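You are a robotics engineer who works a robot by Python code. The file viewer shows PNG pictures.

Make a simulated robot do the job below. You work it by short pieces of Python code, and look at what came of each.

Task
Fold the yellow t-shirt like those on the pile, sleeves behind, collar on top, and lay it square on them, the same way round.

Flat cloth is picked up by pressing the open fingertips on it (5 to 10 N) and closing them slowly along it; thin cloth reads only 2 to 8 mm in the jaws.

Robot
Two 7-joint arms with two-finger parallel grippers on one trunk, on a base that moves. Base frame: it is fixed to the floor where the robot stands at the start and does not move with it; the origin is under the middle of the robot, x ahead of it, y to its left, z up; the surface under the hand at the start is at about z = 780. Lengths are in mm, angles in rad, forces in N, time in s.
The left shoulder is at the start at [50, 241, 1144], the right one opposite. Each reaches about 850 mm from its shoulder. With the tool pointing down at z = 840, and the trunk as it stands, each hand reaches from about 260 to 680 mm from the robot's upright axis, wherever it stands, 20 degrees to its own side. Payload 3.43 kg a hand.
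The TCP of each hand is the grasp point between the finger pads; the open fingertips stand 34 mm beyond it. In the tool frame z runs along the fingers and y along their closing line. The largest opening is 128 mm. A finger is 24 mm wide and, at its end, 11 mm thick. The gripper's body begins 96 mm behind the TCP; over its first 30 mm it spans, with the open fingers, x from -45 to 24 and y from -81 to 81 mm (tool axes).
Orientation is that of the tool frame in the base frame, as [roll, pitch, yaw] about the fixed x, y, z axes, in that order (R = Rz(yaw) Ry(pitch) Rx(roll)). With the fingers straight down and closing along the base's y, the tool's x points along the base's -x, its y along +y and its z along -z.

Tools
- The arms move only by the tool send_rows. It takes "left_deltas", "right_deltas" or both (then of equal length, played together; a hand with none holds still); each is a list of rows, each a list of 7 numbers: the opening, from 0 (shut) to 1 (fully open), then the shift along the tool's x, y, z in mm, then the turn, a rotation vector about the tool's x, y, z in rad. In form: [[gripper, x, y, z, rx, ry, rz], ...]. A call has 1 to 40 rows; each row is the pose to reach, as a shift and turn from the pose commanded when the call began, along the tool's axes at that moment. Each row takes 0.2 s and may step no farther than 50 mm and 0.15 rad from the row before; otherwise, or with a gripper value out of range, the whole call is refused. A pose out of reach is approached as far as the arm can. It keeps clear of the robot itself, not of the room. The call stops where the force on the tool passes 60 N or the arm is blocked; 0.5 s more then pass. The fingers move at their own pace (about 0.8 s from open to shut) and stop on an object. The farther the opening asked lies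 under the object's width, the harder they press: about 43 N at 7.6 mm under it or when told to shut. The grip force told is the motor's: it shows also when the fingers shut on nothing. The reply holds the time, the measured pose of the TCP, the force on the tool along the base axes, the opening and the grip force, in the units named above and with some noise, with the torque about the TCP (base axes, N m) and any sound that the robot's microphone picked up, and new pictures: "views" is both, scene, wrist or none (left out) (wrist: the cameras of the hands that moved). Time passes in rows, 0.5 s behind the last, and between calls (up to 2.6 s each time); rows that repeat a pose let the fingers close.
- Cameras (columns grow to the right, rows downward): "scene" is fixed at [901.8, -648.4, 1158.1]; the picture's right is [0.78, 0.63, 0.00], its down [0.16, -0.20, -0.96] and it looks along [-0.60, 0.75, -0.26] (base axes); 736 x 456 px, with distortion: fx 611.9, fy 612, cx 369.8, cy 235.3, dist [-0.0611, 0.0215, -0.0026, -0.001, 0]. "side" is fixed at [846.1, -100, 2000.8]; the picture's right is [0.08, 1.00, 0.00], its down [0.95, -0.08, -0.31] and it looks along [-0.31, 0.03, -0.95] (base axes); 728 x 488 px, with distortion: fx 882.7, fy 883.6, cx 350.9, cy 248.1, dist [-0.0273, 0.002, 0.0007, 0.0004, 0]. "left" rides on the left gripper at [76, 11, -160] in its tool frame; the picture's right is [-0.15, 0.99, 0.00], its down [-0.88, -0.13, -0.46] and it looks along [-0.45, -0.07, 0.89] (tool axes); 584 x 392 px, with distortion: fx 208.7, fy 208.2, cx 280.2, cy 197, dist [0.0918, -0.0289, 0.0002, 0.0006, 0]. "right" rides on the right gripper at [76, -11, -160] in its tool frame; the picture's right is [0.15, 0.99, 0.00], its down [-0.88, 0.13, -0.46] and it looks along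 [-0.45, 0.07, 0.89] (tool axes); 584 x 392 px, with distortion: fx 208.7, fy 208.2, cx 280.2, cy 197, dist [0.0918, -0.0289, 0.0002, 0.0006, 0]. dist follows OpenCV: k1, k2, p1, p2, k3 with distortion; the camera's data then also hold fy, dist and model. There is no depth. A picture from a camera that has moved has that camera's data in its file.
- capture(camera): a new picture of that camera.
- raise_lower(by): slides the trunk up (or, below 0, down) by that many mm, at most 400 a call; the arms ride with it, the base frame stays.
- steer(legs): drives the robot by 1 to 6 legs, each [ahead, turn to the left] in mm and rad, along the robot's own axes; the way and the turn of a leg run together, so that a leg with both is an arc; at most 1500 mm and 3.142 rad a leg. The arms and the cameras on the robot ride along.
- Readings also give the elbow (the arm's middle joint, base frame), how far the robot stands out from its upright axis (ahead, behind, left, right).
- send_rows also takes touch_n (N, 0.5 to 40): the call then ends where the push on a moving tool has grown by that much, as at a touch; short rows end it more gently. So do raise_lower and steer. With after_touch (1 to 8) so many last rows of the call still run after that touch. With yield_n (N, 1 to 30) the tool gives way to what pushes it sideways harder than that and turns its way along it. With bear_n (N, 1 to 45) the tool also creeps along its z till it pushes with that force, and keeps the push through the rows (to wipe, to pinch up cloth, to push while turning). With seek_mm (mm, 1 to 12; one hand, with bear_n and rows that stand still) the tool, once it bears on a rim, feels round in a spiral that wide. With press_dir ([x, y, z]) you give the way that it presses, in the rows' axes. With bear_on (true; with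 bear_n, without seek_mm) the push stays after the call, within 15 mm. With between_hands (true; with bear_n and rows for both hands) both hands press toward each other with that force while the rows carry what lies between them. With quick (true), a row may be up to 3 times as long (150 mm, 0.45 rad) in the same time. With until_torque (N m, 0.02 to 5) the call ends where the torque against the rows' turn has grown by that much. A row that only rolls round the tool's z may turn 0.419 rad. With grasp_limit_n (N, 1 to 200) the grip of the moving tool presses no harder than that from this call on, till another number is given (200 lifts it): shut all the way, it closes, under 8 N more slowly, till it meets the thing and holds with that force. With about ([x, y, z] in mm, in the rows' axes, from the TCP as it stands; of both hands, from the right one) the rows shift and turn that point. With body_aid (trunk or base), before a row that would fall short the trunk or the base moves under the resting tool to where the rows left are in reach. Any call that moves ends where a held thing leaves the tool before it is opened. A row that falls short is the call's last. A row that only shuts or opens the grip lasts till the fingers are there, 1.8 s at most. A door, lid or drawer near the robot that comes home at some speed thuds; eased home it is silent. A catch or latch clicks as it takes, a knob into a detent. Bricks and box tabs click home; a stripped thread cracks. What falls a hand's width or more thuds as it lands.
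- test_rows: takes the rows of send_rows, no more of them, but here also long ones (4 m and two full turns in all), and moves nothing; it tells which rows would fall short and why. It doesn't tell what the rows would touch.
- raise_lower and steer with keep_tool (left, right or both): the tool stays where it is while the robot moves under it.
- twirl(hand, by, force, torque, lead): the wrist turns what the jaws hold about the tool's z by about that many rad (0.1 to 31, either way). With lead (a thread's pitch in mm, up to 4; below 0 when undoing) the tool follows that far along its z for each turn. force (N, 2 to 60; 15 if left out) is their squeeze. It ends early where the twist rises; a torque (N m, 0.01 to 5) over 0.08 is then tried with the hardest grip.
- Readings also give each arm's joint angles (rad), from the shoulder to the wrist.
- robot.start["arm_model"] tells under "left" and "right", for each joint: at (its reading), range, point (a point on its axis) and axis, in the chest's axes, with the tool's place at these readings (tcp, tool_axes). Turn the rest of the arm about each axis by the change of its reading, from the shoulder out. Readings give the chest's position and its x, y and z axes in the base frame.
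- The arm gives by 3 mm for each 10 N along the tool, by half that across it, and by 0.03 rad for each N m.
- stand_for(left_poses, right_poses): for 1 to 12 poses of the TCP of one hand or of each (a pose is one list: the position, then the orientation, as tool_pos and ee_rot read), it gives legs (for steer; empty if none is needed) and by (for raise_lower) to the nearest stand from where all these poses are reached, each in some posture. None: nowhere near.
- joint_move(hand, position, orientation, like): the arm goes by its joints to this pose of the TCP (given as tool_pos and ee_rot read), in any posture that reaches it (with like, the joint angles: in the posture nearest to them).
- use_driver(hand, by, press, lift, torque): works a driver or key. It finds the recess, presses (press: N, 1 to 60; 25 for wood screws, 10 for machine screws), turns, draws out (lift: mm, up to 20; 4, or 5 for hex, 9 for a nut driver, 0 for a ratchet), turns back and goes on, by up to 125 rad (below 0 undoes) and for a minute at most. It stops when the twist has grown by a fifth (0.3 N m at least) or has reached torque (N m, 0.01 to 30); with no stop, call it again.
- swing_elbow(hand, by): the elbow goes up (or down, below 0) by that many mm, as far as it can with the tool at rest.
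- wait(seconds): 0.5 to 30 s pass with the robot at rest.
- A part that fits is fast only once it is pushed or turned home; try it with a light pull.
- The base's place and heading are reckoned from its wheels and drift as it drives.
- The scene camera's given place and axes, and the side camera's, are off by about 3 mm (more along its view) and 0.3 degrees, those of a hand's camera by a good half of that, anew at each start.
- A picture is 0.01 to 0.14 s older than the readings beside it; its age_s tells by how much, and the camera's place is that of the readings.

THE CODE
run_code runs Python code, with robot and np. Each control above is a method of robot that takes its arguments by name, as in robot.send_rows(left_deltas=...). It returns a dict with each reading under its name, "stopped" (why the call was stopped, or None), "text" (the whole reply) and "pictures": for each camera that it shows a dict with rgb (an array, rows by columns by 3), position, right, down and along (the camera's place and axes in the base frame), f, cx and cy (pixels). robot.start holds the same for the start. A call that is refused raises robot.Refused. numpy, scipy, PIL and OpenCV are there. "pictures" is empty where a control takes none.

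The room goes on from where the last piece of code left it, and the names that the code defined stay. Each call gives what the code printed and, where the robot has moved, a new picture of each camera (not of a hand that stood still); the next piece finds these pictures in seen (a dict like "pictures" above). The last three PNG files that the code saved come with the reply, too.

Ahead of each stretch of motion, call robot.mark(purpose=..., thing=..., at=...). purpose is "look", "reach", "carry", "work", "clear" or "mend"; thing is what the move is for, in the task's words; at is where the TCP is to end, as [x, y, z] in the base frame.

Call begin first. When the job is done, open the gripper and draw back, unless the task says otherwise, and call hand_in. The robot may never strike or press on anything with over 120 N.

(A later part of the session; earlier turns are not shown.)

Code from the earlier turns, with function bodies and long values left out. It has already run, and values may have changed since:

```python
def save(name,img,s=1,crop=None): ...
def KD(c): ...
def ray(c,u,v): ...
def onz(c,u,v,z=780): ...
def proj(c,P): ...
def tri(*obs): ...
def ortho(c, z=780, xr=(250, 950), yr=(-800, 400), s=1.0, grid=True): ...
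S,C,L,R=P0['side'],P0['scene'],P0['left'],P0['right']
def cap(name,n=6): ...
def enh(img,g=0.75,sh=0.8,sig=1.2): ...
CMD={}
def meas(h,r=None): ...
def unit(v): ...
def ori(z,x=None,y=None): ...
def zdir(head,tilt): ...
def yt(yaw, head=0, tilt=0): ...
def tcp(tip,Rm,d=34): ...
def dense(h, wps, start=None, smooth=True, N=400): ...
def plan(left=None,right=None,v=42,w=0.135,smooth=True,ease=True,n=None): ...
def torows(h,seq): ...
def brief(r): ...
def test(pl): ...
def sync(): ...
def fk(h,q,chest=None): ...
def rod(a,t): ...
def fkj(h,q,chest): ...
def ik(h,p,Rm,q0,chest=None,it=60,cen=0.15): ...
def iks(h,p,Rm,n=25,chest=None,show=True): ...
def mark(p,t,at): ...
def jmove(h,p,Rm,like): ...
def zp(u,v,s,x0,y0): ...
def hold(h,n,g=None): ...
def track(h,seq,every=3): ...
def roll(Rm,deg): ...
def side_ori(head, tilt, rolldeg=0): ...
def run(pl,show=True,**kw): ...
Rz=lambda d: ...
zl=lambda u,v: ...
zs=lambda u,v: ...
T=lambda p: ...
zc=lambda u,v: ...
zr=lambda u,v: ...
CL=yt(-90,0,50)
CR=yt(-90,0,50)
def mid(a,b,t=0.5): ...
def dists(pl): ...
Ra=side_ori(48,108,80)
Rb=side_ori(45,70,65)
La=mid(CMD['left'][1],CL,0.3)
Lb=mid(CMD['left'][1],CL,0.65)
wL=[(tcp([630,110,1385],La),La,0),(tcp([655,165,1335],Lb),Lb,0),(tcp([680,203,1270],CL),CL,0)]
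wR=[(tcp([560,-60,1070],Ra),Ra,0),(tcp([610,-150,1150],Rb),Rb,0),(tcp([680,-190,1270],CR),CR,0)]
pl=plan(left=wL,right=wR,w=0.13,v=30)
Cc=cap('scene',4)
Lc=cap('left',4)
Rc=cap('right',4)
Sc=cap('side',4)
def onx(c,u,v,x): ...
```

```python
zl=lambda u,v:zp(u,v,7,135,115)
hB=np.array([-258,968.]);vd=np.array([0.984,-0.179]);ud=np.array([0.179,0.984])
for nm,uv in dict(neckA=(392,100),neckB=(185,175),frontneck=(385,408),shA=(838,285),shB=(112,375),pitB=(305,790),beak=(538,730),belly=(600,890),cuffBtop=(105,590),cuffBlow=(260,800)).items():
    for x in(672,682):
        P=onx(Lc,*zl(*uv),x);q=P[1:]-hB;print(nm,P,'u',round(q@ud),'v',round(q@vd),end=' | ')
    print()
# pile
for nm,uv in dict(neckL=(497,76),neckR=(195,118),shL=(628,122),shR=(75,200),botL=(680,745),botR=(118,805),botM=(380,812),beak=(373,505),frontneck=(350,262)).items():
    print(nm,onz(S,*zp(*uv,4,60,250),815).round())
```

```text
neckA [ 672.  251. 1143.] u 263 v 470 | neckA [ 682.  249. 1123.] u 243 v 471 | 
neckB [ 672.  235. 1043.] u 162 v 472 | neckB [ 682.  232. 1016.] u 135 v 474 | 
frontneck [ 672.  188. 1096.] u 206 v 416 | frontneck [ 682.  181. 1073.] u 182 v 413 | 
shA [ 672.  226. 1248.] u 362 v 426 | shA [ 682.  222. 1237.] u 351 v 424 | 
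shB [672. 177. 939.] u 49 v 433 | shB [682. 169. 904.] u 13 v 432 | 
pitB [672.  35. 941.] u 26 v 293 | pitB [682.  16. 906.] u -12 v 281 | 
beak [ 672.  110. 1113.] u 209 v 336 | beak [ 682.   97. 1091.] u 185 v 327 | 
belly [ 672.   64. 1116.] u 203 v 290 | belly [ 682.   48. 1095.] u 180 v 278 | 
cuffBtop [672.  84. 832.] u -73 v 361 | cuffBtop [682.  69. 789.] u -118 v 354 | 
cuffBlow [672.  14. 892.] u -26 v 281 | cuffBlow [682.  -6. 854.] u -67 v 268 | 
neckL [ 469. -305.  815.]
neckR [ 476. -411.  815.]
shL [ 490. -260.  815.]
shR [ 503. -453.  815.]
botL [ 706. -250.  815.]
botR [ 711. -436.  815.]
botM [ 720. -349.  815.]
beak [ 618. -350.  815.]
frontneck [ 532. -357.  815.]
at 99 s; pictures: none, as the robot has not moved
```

```python
yL,yR=189,-198
def both(lx,lz,rx,rz,tilt,g=0,dyl=0,dyr=0):
    Rm=yt(-90,0,tilt);return (tcp([lx,yL+dyl,lz],Rm),Rm,g),(tcp([rx,yR+dyr,rz],Rm),Rm,g)
W=[both(800,1262,800,1191,68),both(790,1225,790,1154,66),both(690,1140,695,1070,55),both(560,1030,575,962,40),both(440,925,475,868,25),both(355,850,415,822,15)]
pl=plan(left=[w[0] for w in W],right=[w[1] for w in W],v=24,w=0.1);dists(pl);track('left',pl['left'],5);track('right',pl['right'],5);t=test(pl)
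```

```text
[392, 391, 390, 390, 390, 391, 392, 394, 394, 393, 393, 393, 393, 393, 393, 393, 393, 393, 393, 393, 393, 393, 393, 393, 393, 393, 393, 393, 393, 393, 393, 393, 392, 392, 392, 392, 393]
  left 0 [ 2.11  0.5  -1.47  1.19 -1.83  1.39  2.26] 0.0 elb [ 290.  374. 1290.] wr [ 486.  201. 1440.]
  left 5 [ 2.    0.38 -1.52  0.97 -2.01  1.05  2.26] 0.0 elb [ 318.  338. 1267.] wr [ 551.  190. 1386.]
  left 10 [ 1.89  0.52 -1.51  1.26 -2.16  1.07  2.45] 0.0 elb [ 315.  377. 1233.] wr [ 532.  189. 1323.]
  left 15 [ 1.81  0.68 -1.43  1.64 -2.15  1.31  2.57] 0.0 elb [ 295.  421. 1207.] wr [ 466.  189. 1293.]
  left 20 [ 1.72  0.79 -1.38  1.92 -2.08  1.47  2.68] 0.0 elb [ 279.  447. 1182.] wr [ 413.  189. 1258.]
  left 25 [ 1.62  0.87 -1.37  2.14 -2.    1.56  2.8 ] 0.0 elb [ 264.  466. 1159.] wr [ 367.  189. 1218.]
  left 30 [ 1.5   0.93 -1.39  2.31 -1.95  1.6   2.92] 0.0 elb [ 251.  478. 1134.] wr [ 327.  189. 1171.]
  left 35 [ 1.27  0.96 -1.37  2.45 -2.    1.64  2.99] 3.3 elb [ 236.  484. 1090.] wr [ 289.  189. 1117.]
  left 36 [ 1.21  0.96 -1.34  2.46 -2.01  1.65  2.99] 3.1 elb [ 233.  484. 1080.] wr [ 285.  189. 1111.]
  right 0 [ 2.49  0.39 -2.19  1.19 -1.29  1.02 -0.86] 0.0 elb [ 236. -345. 1370.] wr [ 486. -191. 1436.]
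  right 5 [ 2.09  0.45 -1.88  1.13 -1.9   0.86 -0.68] 0.0 elb [ 302. -359. 1282.] wr [ 551. -198. 1333.]
  right 10 [ 1.93  0.58 -1.79  1.38 -2.2   0.9  -0.47] 0.0 elb [ 305. -394. 1234.] wr [ 532. -198. 1252.]
  right 15 [ 1.87  0.73 -1.72  1.71 -2.19  1.1  -0.4 ] 0.0 elb [ 284. -433. 1213.] wr [ 471. -198. 1223.]
  right 20 [ 1.79  0.83 -1.69  1.94 -2.15  1.23 -0.33] 0.0 elb [ 269. -456. 1190.] wr [ 423. -198. 1189.]
  right 25 [ 1.7   0.89 -1.69  2.1  -2.1   1.31 -0.27] 0.0 elb [ 259. -470. 1168.] wr [ 386. -198. 1151.]
  right 30 [ 1.59  0.92 -1.7   2.19 -2.06  1.35 -0.24] 0.0 elb [ 253. -477. 1145.] wr [ 361. -198. 1114.]
  right 35 [ 1.5   0.94 -1.71  2.23 -2.    1.38 -0.22] 0.0 elb [ 248. -480. 1126.] wr [ 346. -198. 1085.]
  right 36 [ 1.49  0.94 -1.7   2.23 -1.99  1.38 -0.22] 0.0 elb [ 248. -480. 1124.] wr [ 345. -198. 1083.]
37 rows: every row is in reach
at 99 s; pictures: scene, side
```

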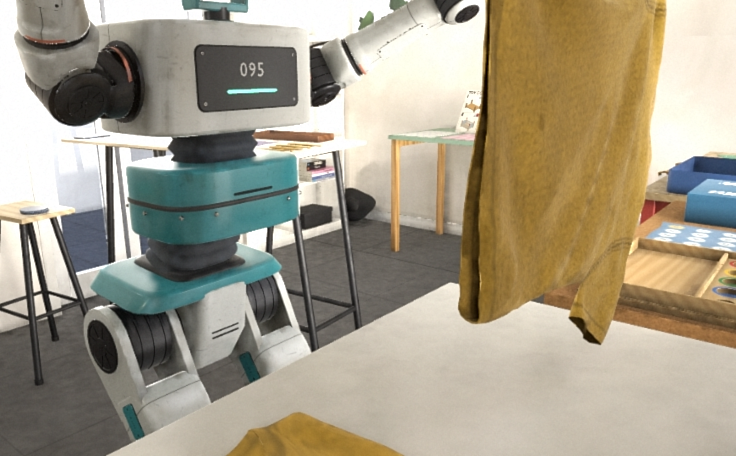

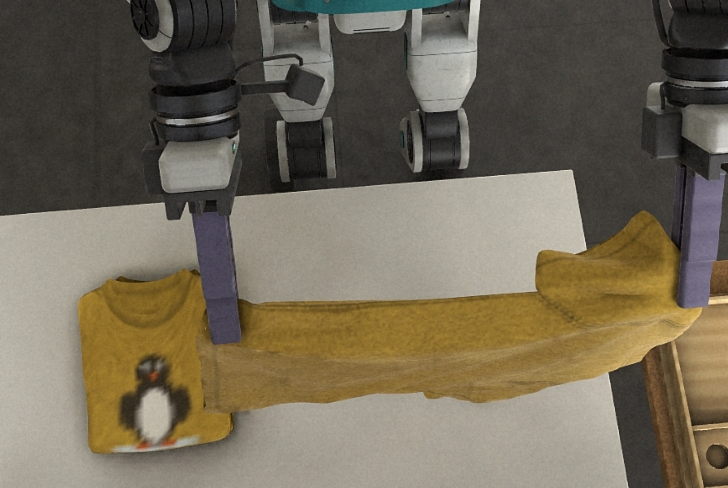

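```python
def both(lx,lz,rx,rz,tilt,g=0,dyl=0,dyr=0,yawl=-100,yawr=-90):
    A_=yt(yawl,0,tilt);B_=yt(yawr,0,tilt);return (tcp([lx,yL+dyl,lz],A_),A_,g),(tcp([rx,yR+dyr,rz],B_),B_,g)
def go(W,**k):
    pl=plan(left=[w[0] for w in W],right=[w[1] for w in W],**k);return pl
W=[both(800,1268,800,1197,68,yawl=-92),both(790,1230,790,1159,66,yawl=-94),both(690,1150,695,1080,55,yawl=-97)]
mark('work','yellow t-shirt',W[-1][0][0])
r=run(go(W,v=20,w=0.1))
```

```text
t=103.7 stopped=None
 left tcp [ 662.  189. 1170.] tip [ 690.  189. 1150.] F [2.5, -0.7, 3.4] gap 2.7 gf 11.4 q [1.95, 0.677, -1.59, 1.613, -2.058, 1.222, 2.473]
 right tcp [ 666. -198. 1100.] tip [ 694. -198. 1080.] F [-2.3, 1.0, 1.2] gap 2.7 gf 27.8 q [2.187, 0.641, -2.133, 1.691, -2.037, 0.876, -0.271]
at 104 s; pictures: scene, right, left, side
```

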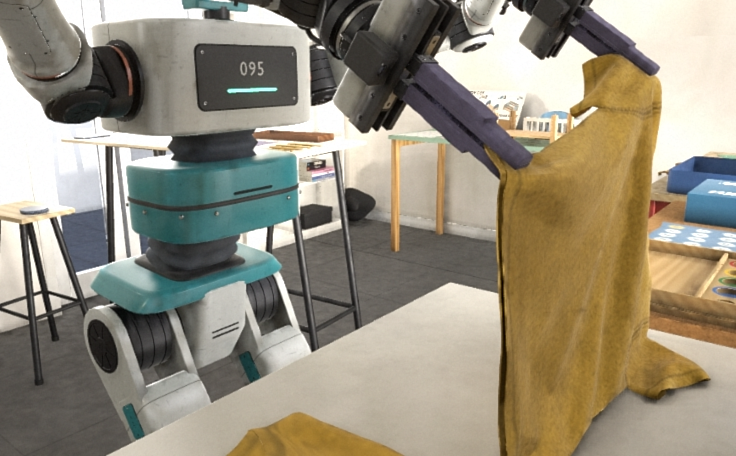

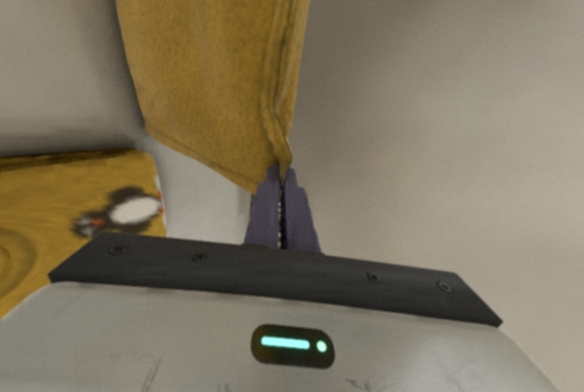

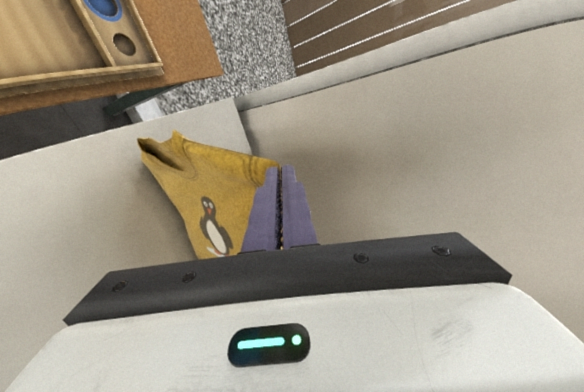

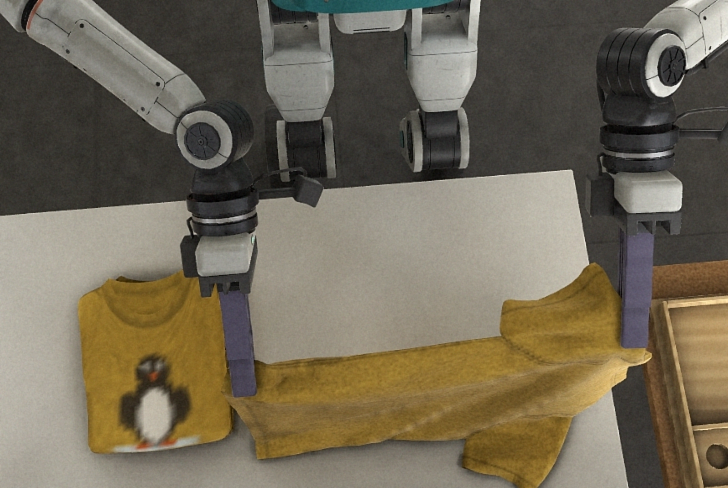

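```python
W=[both(560,1035,572,965,42),both(430,925,470,868,28,yawl=-104),both(338,850,400,822,18,yawl=-106)]
pl=go(W,v=20,w=0.1);t=test(pl)
if 'every row' in t['text']:
    mark('work','yellow t-shirt',W[-1][0][0])
    r=run(pl)
    Sc=cap('side',4);save('a.png',enh(ortho(Sc,z=783,xr=(280,820),yr=(-300,320),s=2)))
```

```text
24 rows: left hand would fall short: row 22, 23, 24 (row 22: joint 4 at its end (1 is at the shoulder); short by 6.0 mm and 0.0 rad; the last pose is in reach with the trunk moved by 50.0 mm; with body_aid the robot looks for a place from which the rows are in reach)
at 105 s; pictures: scene, side
```

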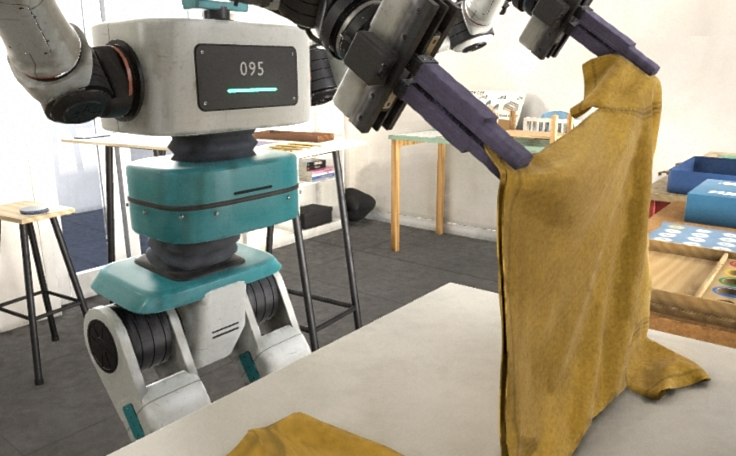

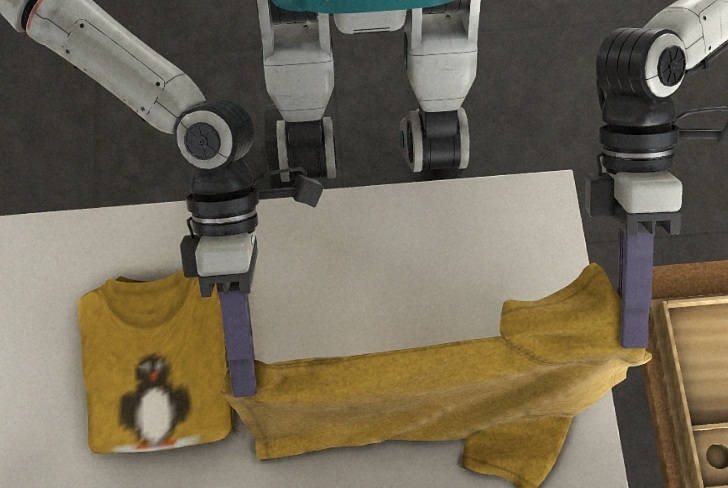

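```python
W=[both(560,1035,572,965,40),both(430,925,470,868,20,yawl=-104),both(340,850,402,822,3,yawl=-106)]
pl=go(W,v=20,w=0.1);t=test(pl)
if 'every row' in t['text']:
    mark('work','yellow t-shirt',W[-1][0][0])
    r=run(pl)
    Sc=cap('side',4);save('a.png',enh(ortho(Sc,z=783,xr=(280,820),yr=(-300,320),s=2)))
```

```text
23 rows: every row is in reach
t=110.2 stopped=None
 left tcp [338. 189. 884.] tip [340. 189. 850.] F [2.5, 1.0, 1.3] gap 2.7 gf 11.6 q [1.689, 0.923, -1.801, 2.314, -1.662, 1.415, 2.688]
 right tcp [ 399. -198.  855.] tip [ 401. -198.  821.] F [-0.2, 0.6, 0.2] gap 2.8 gf 28.1 q [1.943, 0.775, -2.206, 2.082, -1.566, 1.101, -0.342]
at 111 s; pictures: scene, right, left, side, a.png
```

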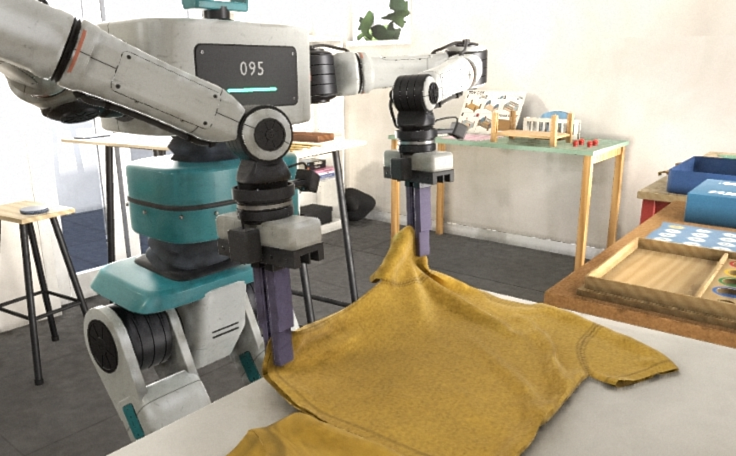

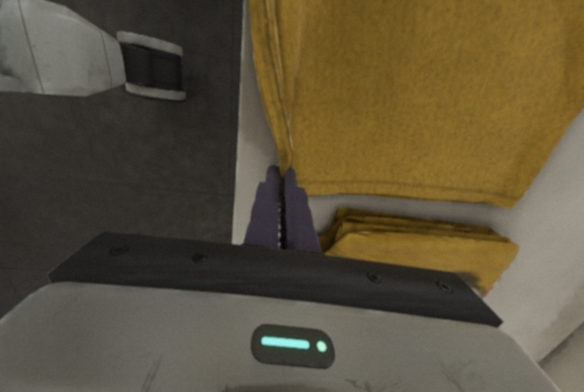

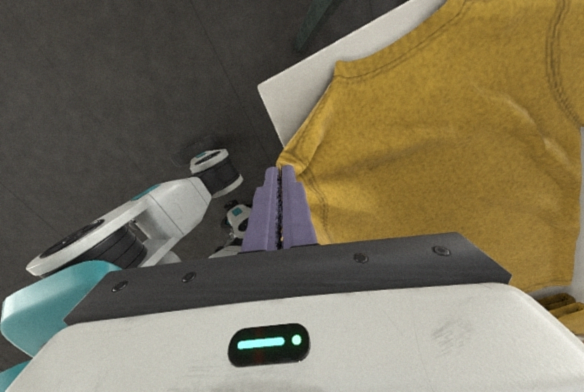

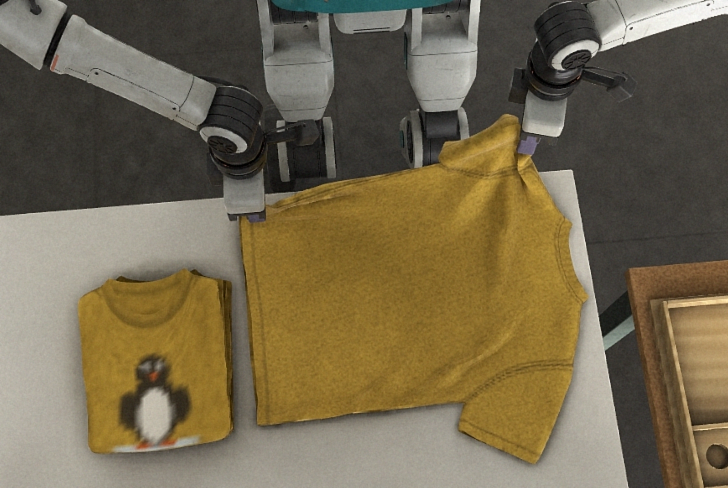

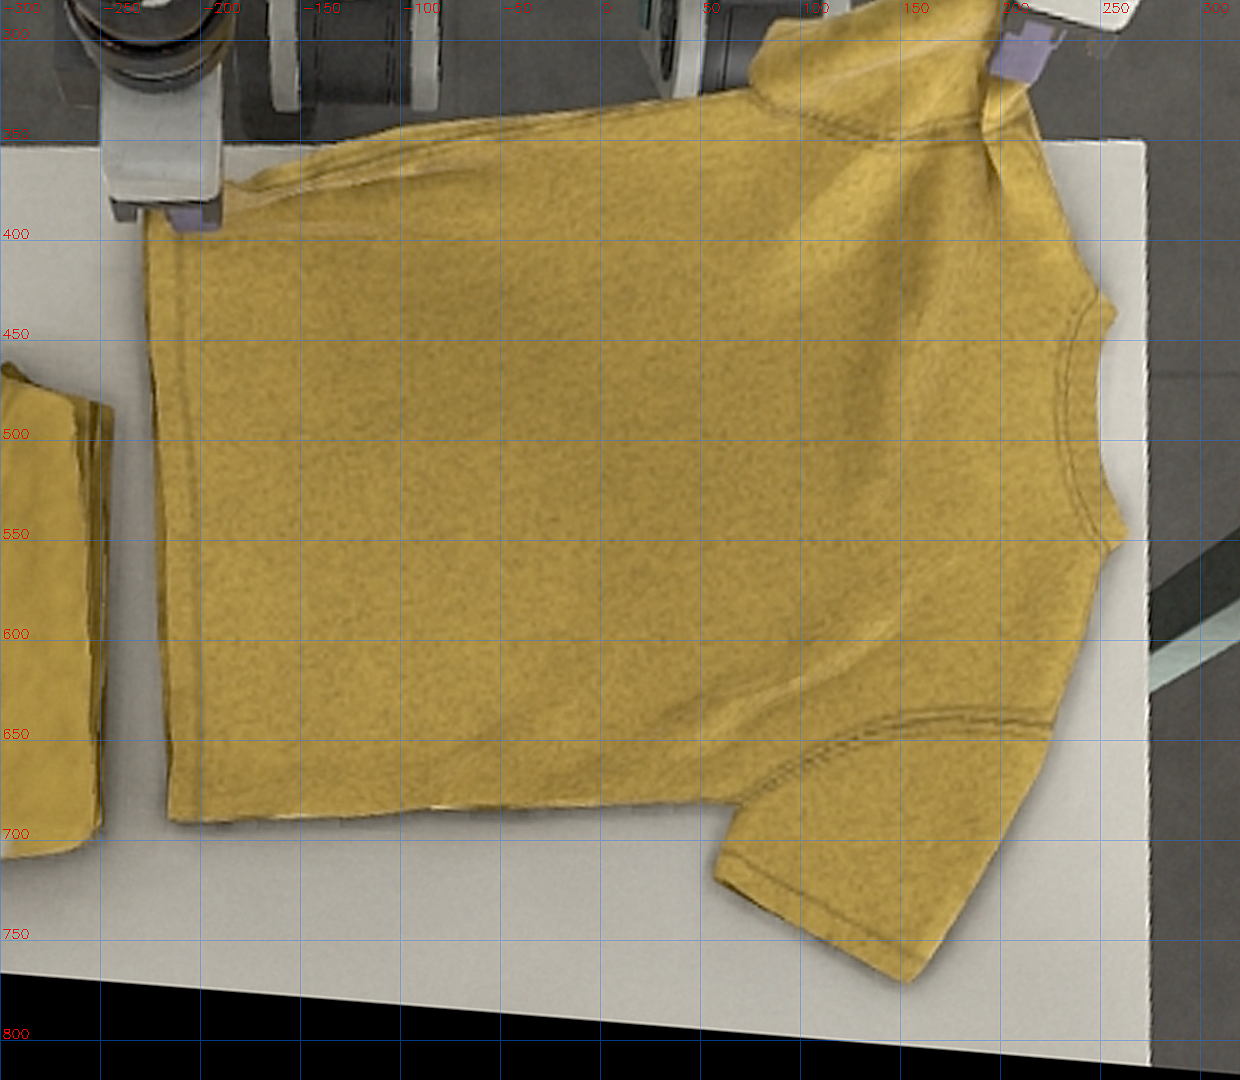

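```python
W=[both(378,868,411,817,-5,yawl=-104),both(422,866,421,815,-14,yawl=-102),both(460,836,429,807,-23,yawl=-100),both(476,802,434,799,-30,yawl=-98)]
pl=go(W,v=12,w=0.08);dists(pl);track('left',pl['left'],5);track('right',pl['right'],5);t=test(pl)
if 'every row' in t['text']:
    mark('work','yellow t-shirt',W[-1][0][0])
    r=run(pl)
    Sc=cap('side',4);save('a.png',enh(ortho(Sc,z=785,xr=(280,820),yr=(-300,320),s=2)))
    Cc=cap('scene',3);save('b.png',enh(Cc['rgb']),3,(220,230,640,456))
```

```text
[393, 392, 392, 392, 391, 391, 391, 390, 390, 390, 390, 389, 389, 389, 389, 389, 389]
  left 0 [ 1.68  0.92 -1.77  2.28 -1.63  1.43  2.66] 0.0 elb [ 253.  475. 1163.] wr [ 335.  189. 1123.]
  left 5 [ 1.69  0.78 -1.75  1.9  -1.39  1.52  2.43] 0.0 elb [ 283.  446. 1170.] wr [ 435.  189. 1135.]
  left 10 [ 1.66  0.58 -1.83  1.43 -1.22  1.6   2.2 ] 0.0 elb [ 320.  394. 1164.] wr [ 532.  189. 1109.]
  left 15 [ 1.52  0.33 -1.88  0.9  -1.15  1.73  1.96] 0.0 elb [ 349.  324. 1124.] wr [ 605.  189. 1044.]
  left 16 [ 1.5   0.3  -1.88  0.83 -1.14  1.74  1.93] 0.0 elb [ 351.  315. 1118.] wr [ 611.  189. 1036.]
  right 0 [ 1.86  0.8  -2.11  2.05 -1.57  1.18 -0.36] 0.0 elb [ 273. -450. 1201.] wr [ 394. -198. 1091.]
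  right 5 [ 1.63  0.75 -1.85  1.8  -1.45  1.41 -0.56] 0.0 elb [ 289. -439. 1154.] wr [ 455. -198. 1083.]
  right 10 [ 1.55  0.64 -1.79  1.51 -1.32  1.55 -0.73] 0.0 elb [ 311. -410. 1136.] wr [ 513. -198. 1067.]
  right 15 [ 1.5   0.49 -1.82  1.19 -1.2   1.68 -0.9 ] 0.0 elb [ 332. -370. 1120.] wr [ 564. -198. 1036.]
  right 16 [ 1.49  0.47 -1.83  1.16 -1.19  1.69 -0.91] 0.0 elb [ 334. -365. 1119.] wr [ 569. -198. 1033.]
17 rows: every row is in reach
t=114.6 stopped=None
 left tcp [492. 190. 832.] tip [475. 190. 802.] F [-1.0, -1.3, -2.1] gap 2.7 gf 11.7 q [1.461, 0.316, -1.778, 0.843, -1.225, 1.777, 1.951]
 right tcp [ 450. -199.  828.] tip [ 434. -198.  798.] F [0.3, 0.5, -0.5] gap 2.8 gf 28.3 q [1.627, 0.435, -2.079, 1.175, -1.005, 1.562, -0.969]
at 115 s; pictures: scene, right, left, side, a.png, b.png
```

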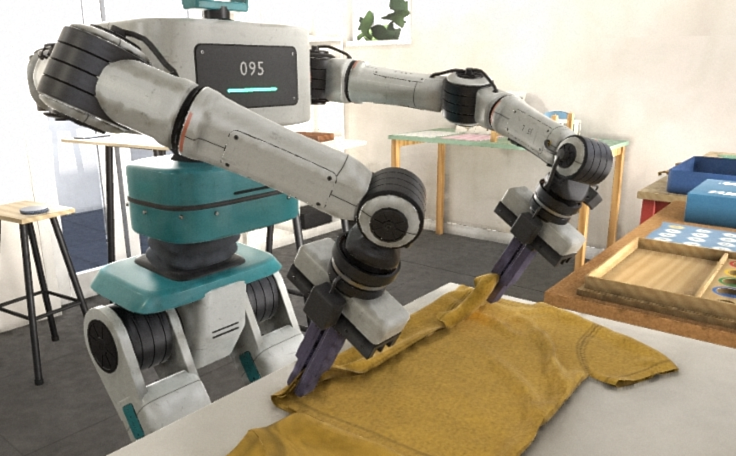

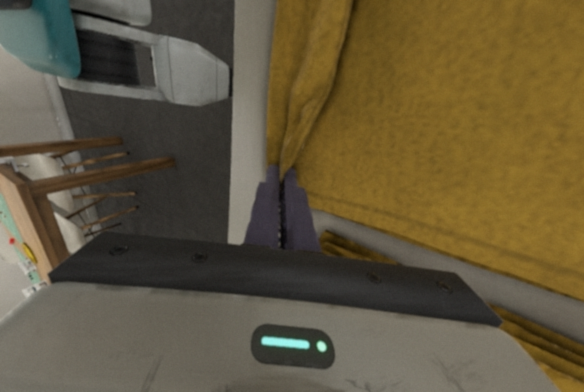

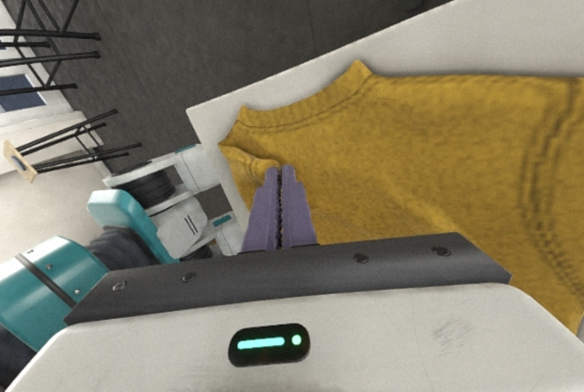

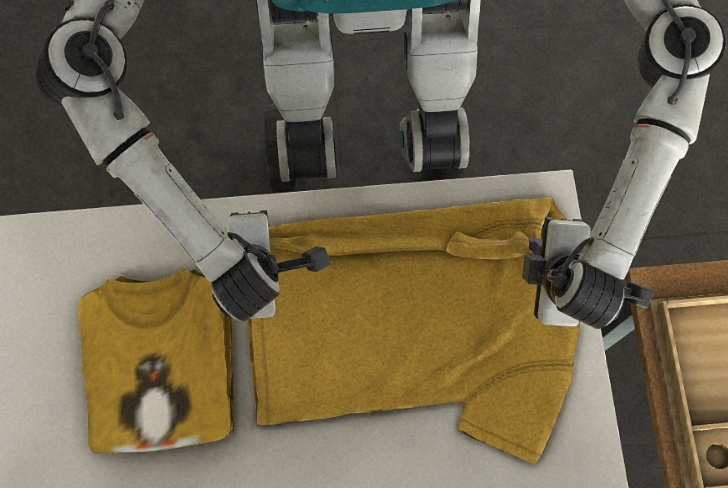

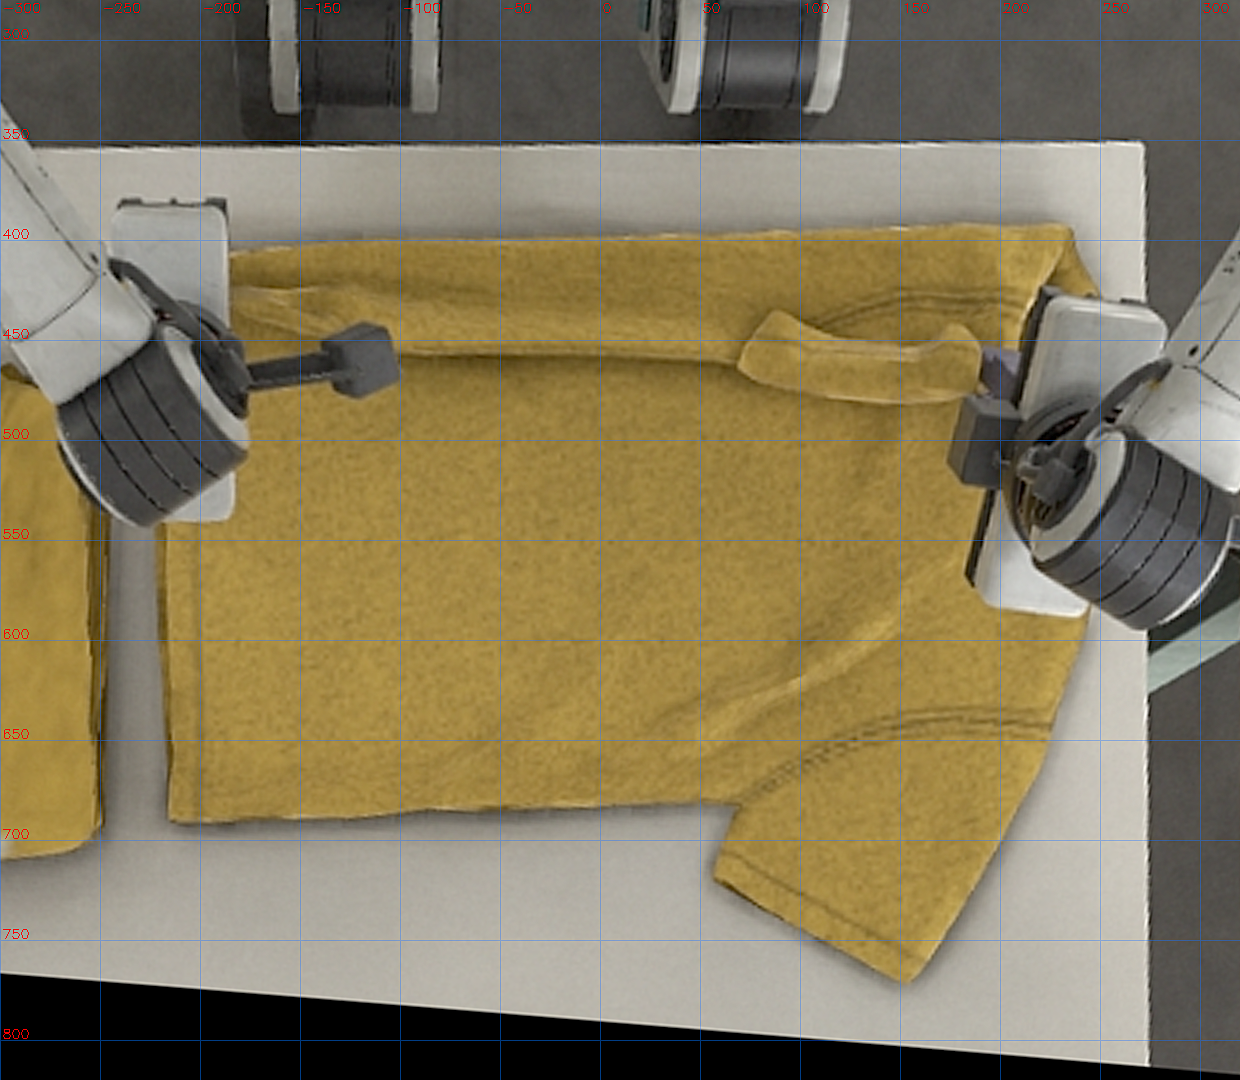

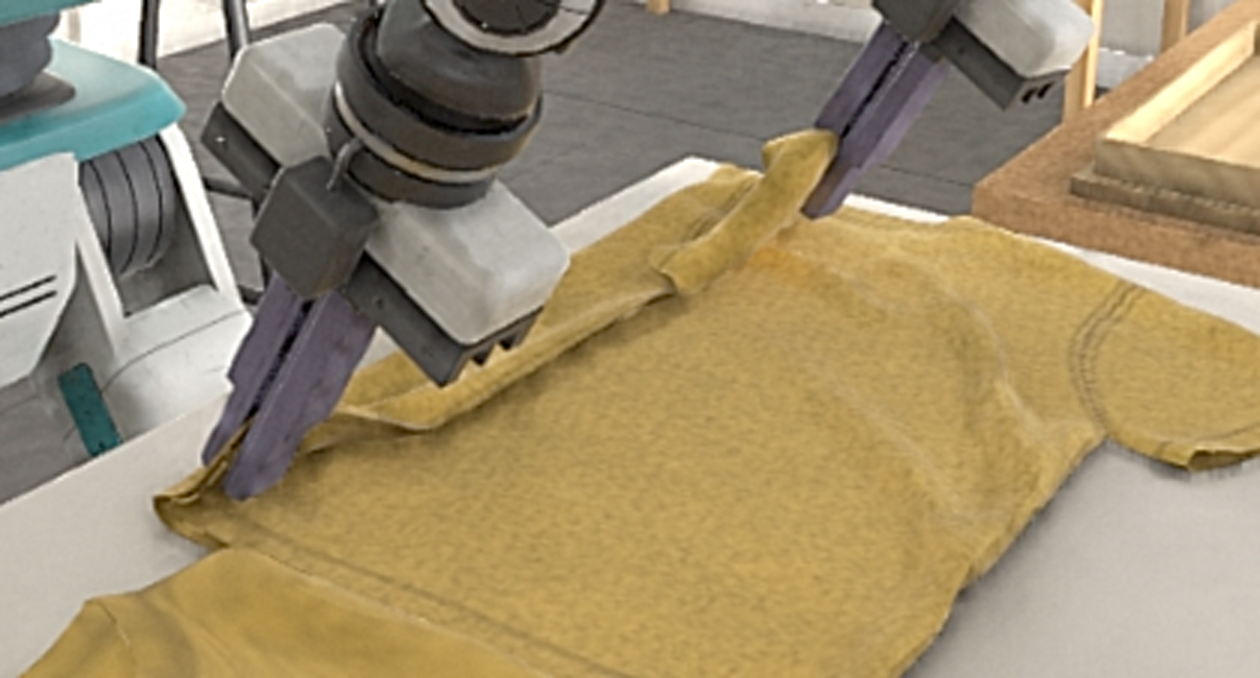

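```python
W=[both(490,802,450,799,-27,yawl=-98)]
pl=go(W,v=8,w=0.08)
for h in pl:
    p,Rm,_=pl[h][-1];pl[h]+=[(p,Rm,0.08),(p,Rm,0.16),(p,Rm,0.16)]
mark('work','yellow t-shirt',W[-1][0][0])
r=run(pl)
W=[both(520,805,474,803,-16,g=0.16,dyl=-6,yawl=-98),both(565,808,512,808,0,g=0.16,dyl=-16,yawl=-98),both(600,860,560,860,12,g=0.25,dyl=-16,yawl=-98)]
pl=go(W,v=15,w=0.08);t=test(pl)
mark('clear','yellow t-shirt',W[-1][0][0])
if 'every row' in t['text']:
    r=run(pl)
    Sc=cap('side',4);save('a.png',enh(ortho(Sc,z=785,xr=(280,820),yr=(-300,320),s=2)))
    Cc=cap('scene',3);save('b.png',enh(Cc['rgb']),3,(220,230,640,456))
```

```text
t=117.2 stopped=None
 left tcp [505. 190. 833.] tip [490. 190. 803.] F [-1.7, -0.7, 0.3] gap 20.7 gf 0.0 q [1.475, 0.314, -1.778, 0.841, -1.25, 1.742, 1.948]
 right tcp [ 465. -199.  829.] tip [ 449. -199.  798.] F [0.4, 0.3, 0.1] gap 20.6 gf 0.1 q [1.634, 0.428, -2.073, 1.155, -1.03, 1.541, -0.974]
12 rows: every row is in reach
t=120.1 stopped=None
 left tcp [594. 174. 894.] tip [600. 174. 861.] F [0.2, 0.2, 1.2] gap 30.7 gf 0.0 q [1.681, 0.513, -1.813, 1.356, -1.593, 1.272, 2.285]
 right tcp [ 553. -198.  893.] tip [ 560. -198.  860.] F [-0.7, 1.5, 0.4] gap 31.6 gf 0.1 q [1.92, 0.593, -2.147, 1.593, -1.45, 1.068, -0.639]
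at 120 s; pictures: scene, right, left, side, a.png, b.png
```

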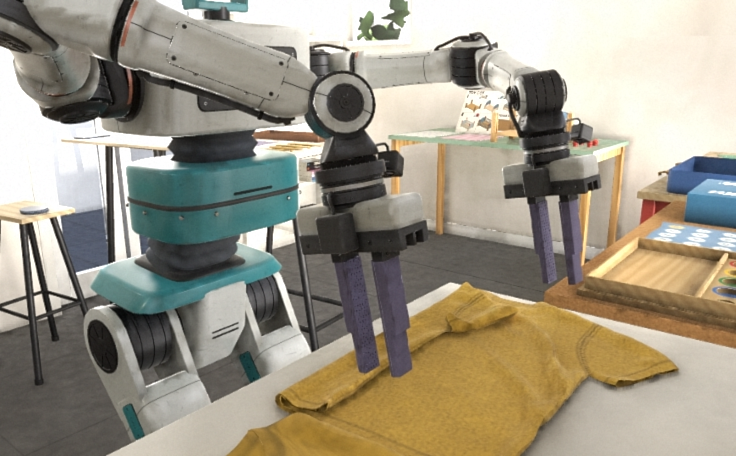

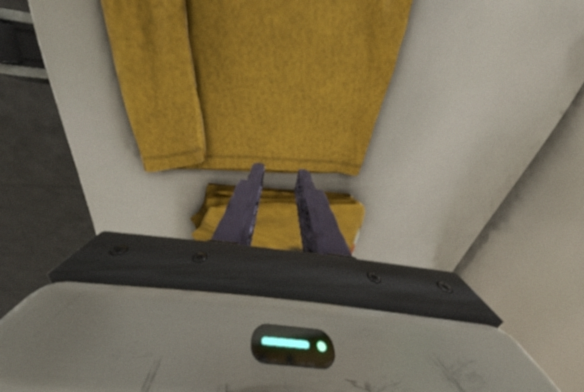

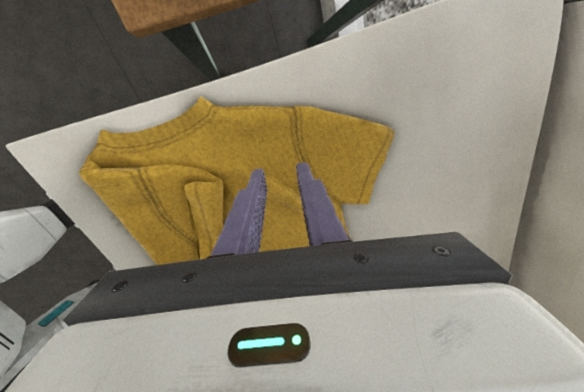

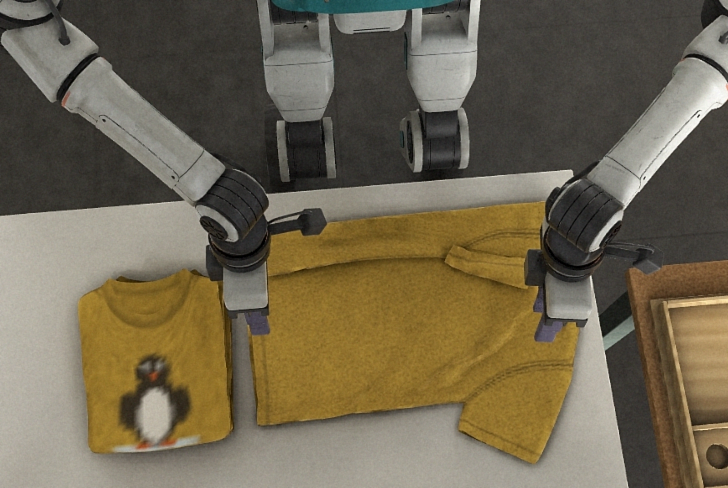

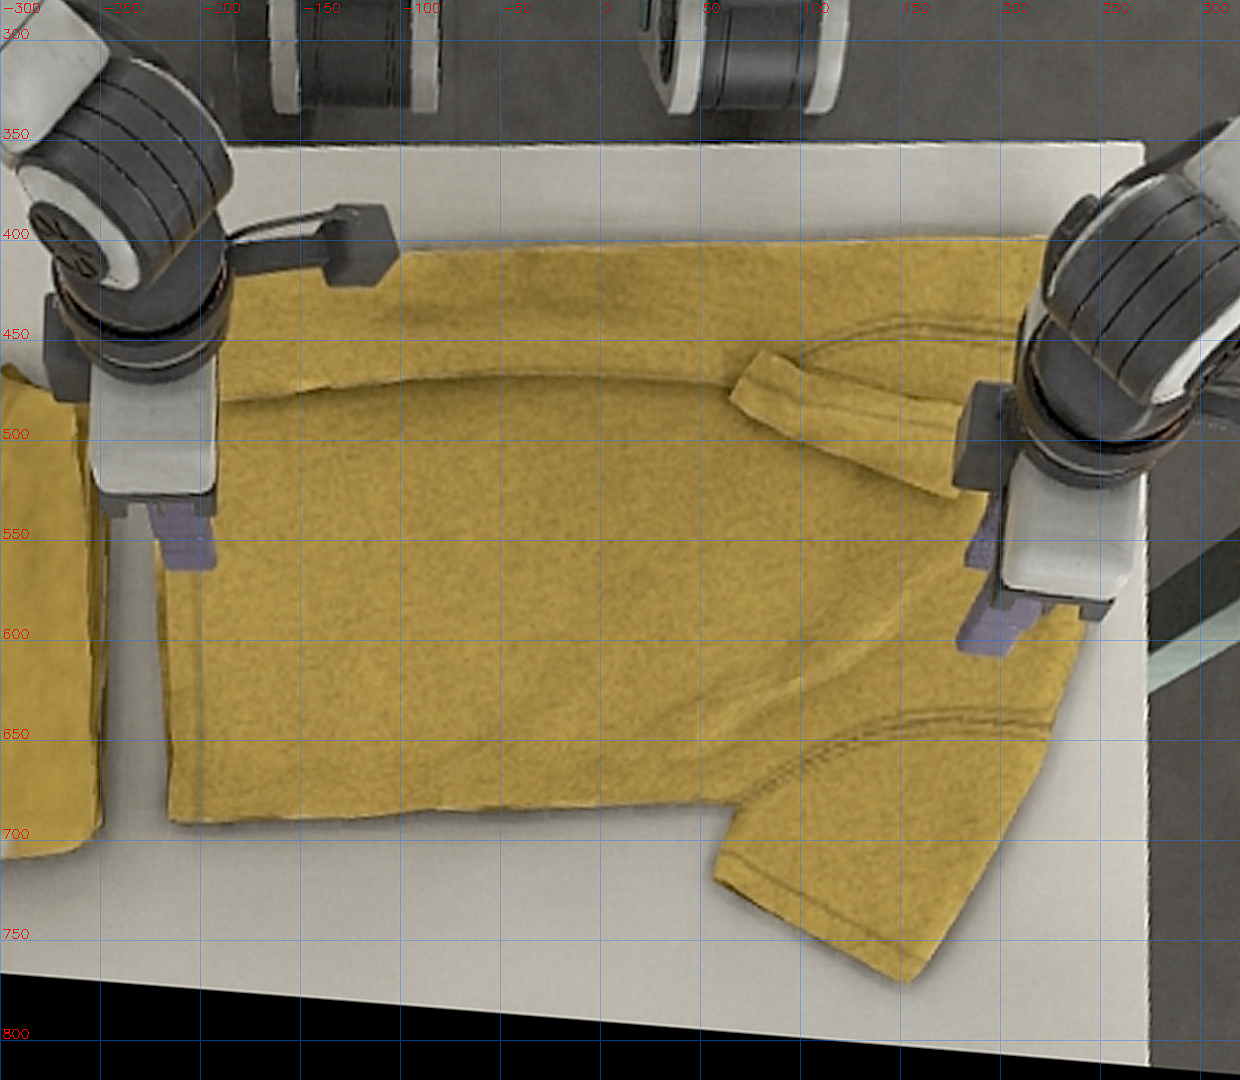

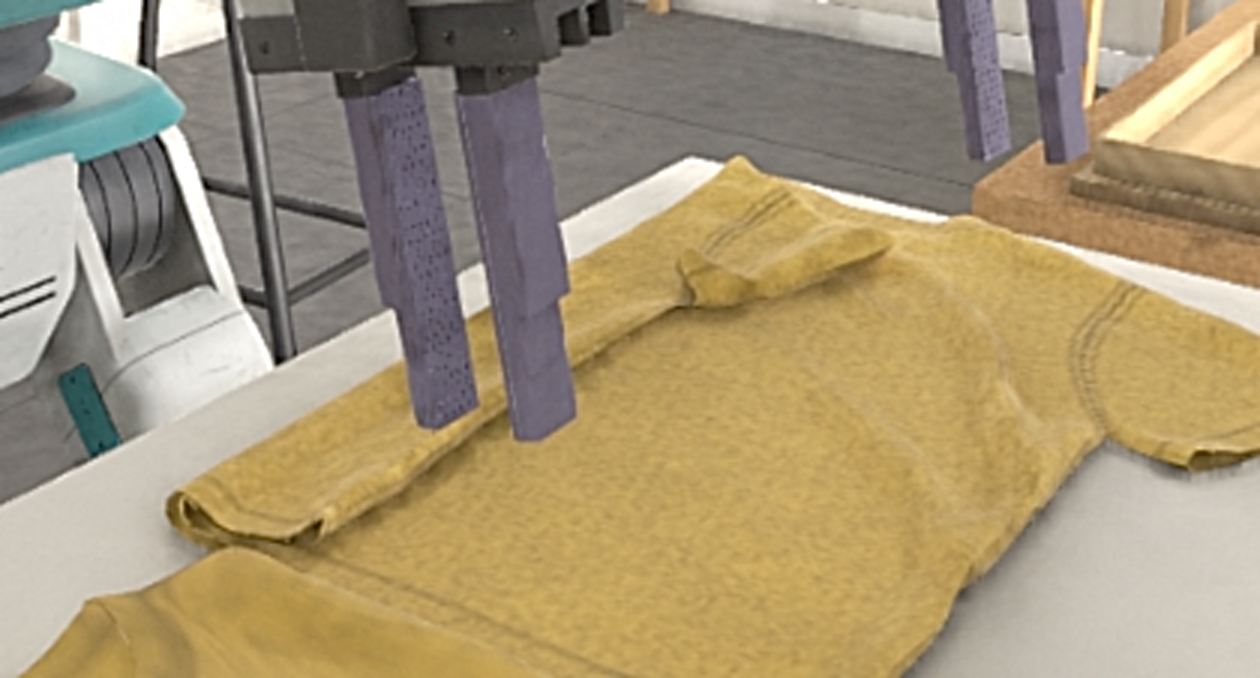

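```python
Lc=cap('left',5);Cc=cap('scene',5);Rc=cap('right',4)
save('a.png',enh(Lc['rgb'],0.7),7,(70,90,250,262));save('b.png',enh(Cc['rgb']),10,(420,275,545,350));save('c.png',enh(Sc['rgb']),10,(430,215,545,305))
```

```text
at 120 s; pictures: a.png, b.png, c.png
```

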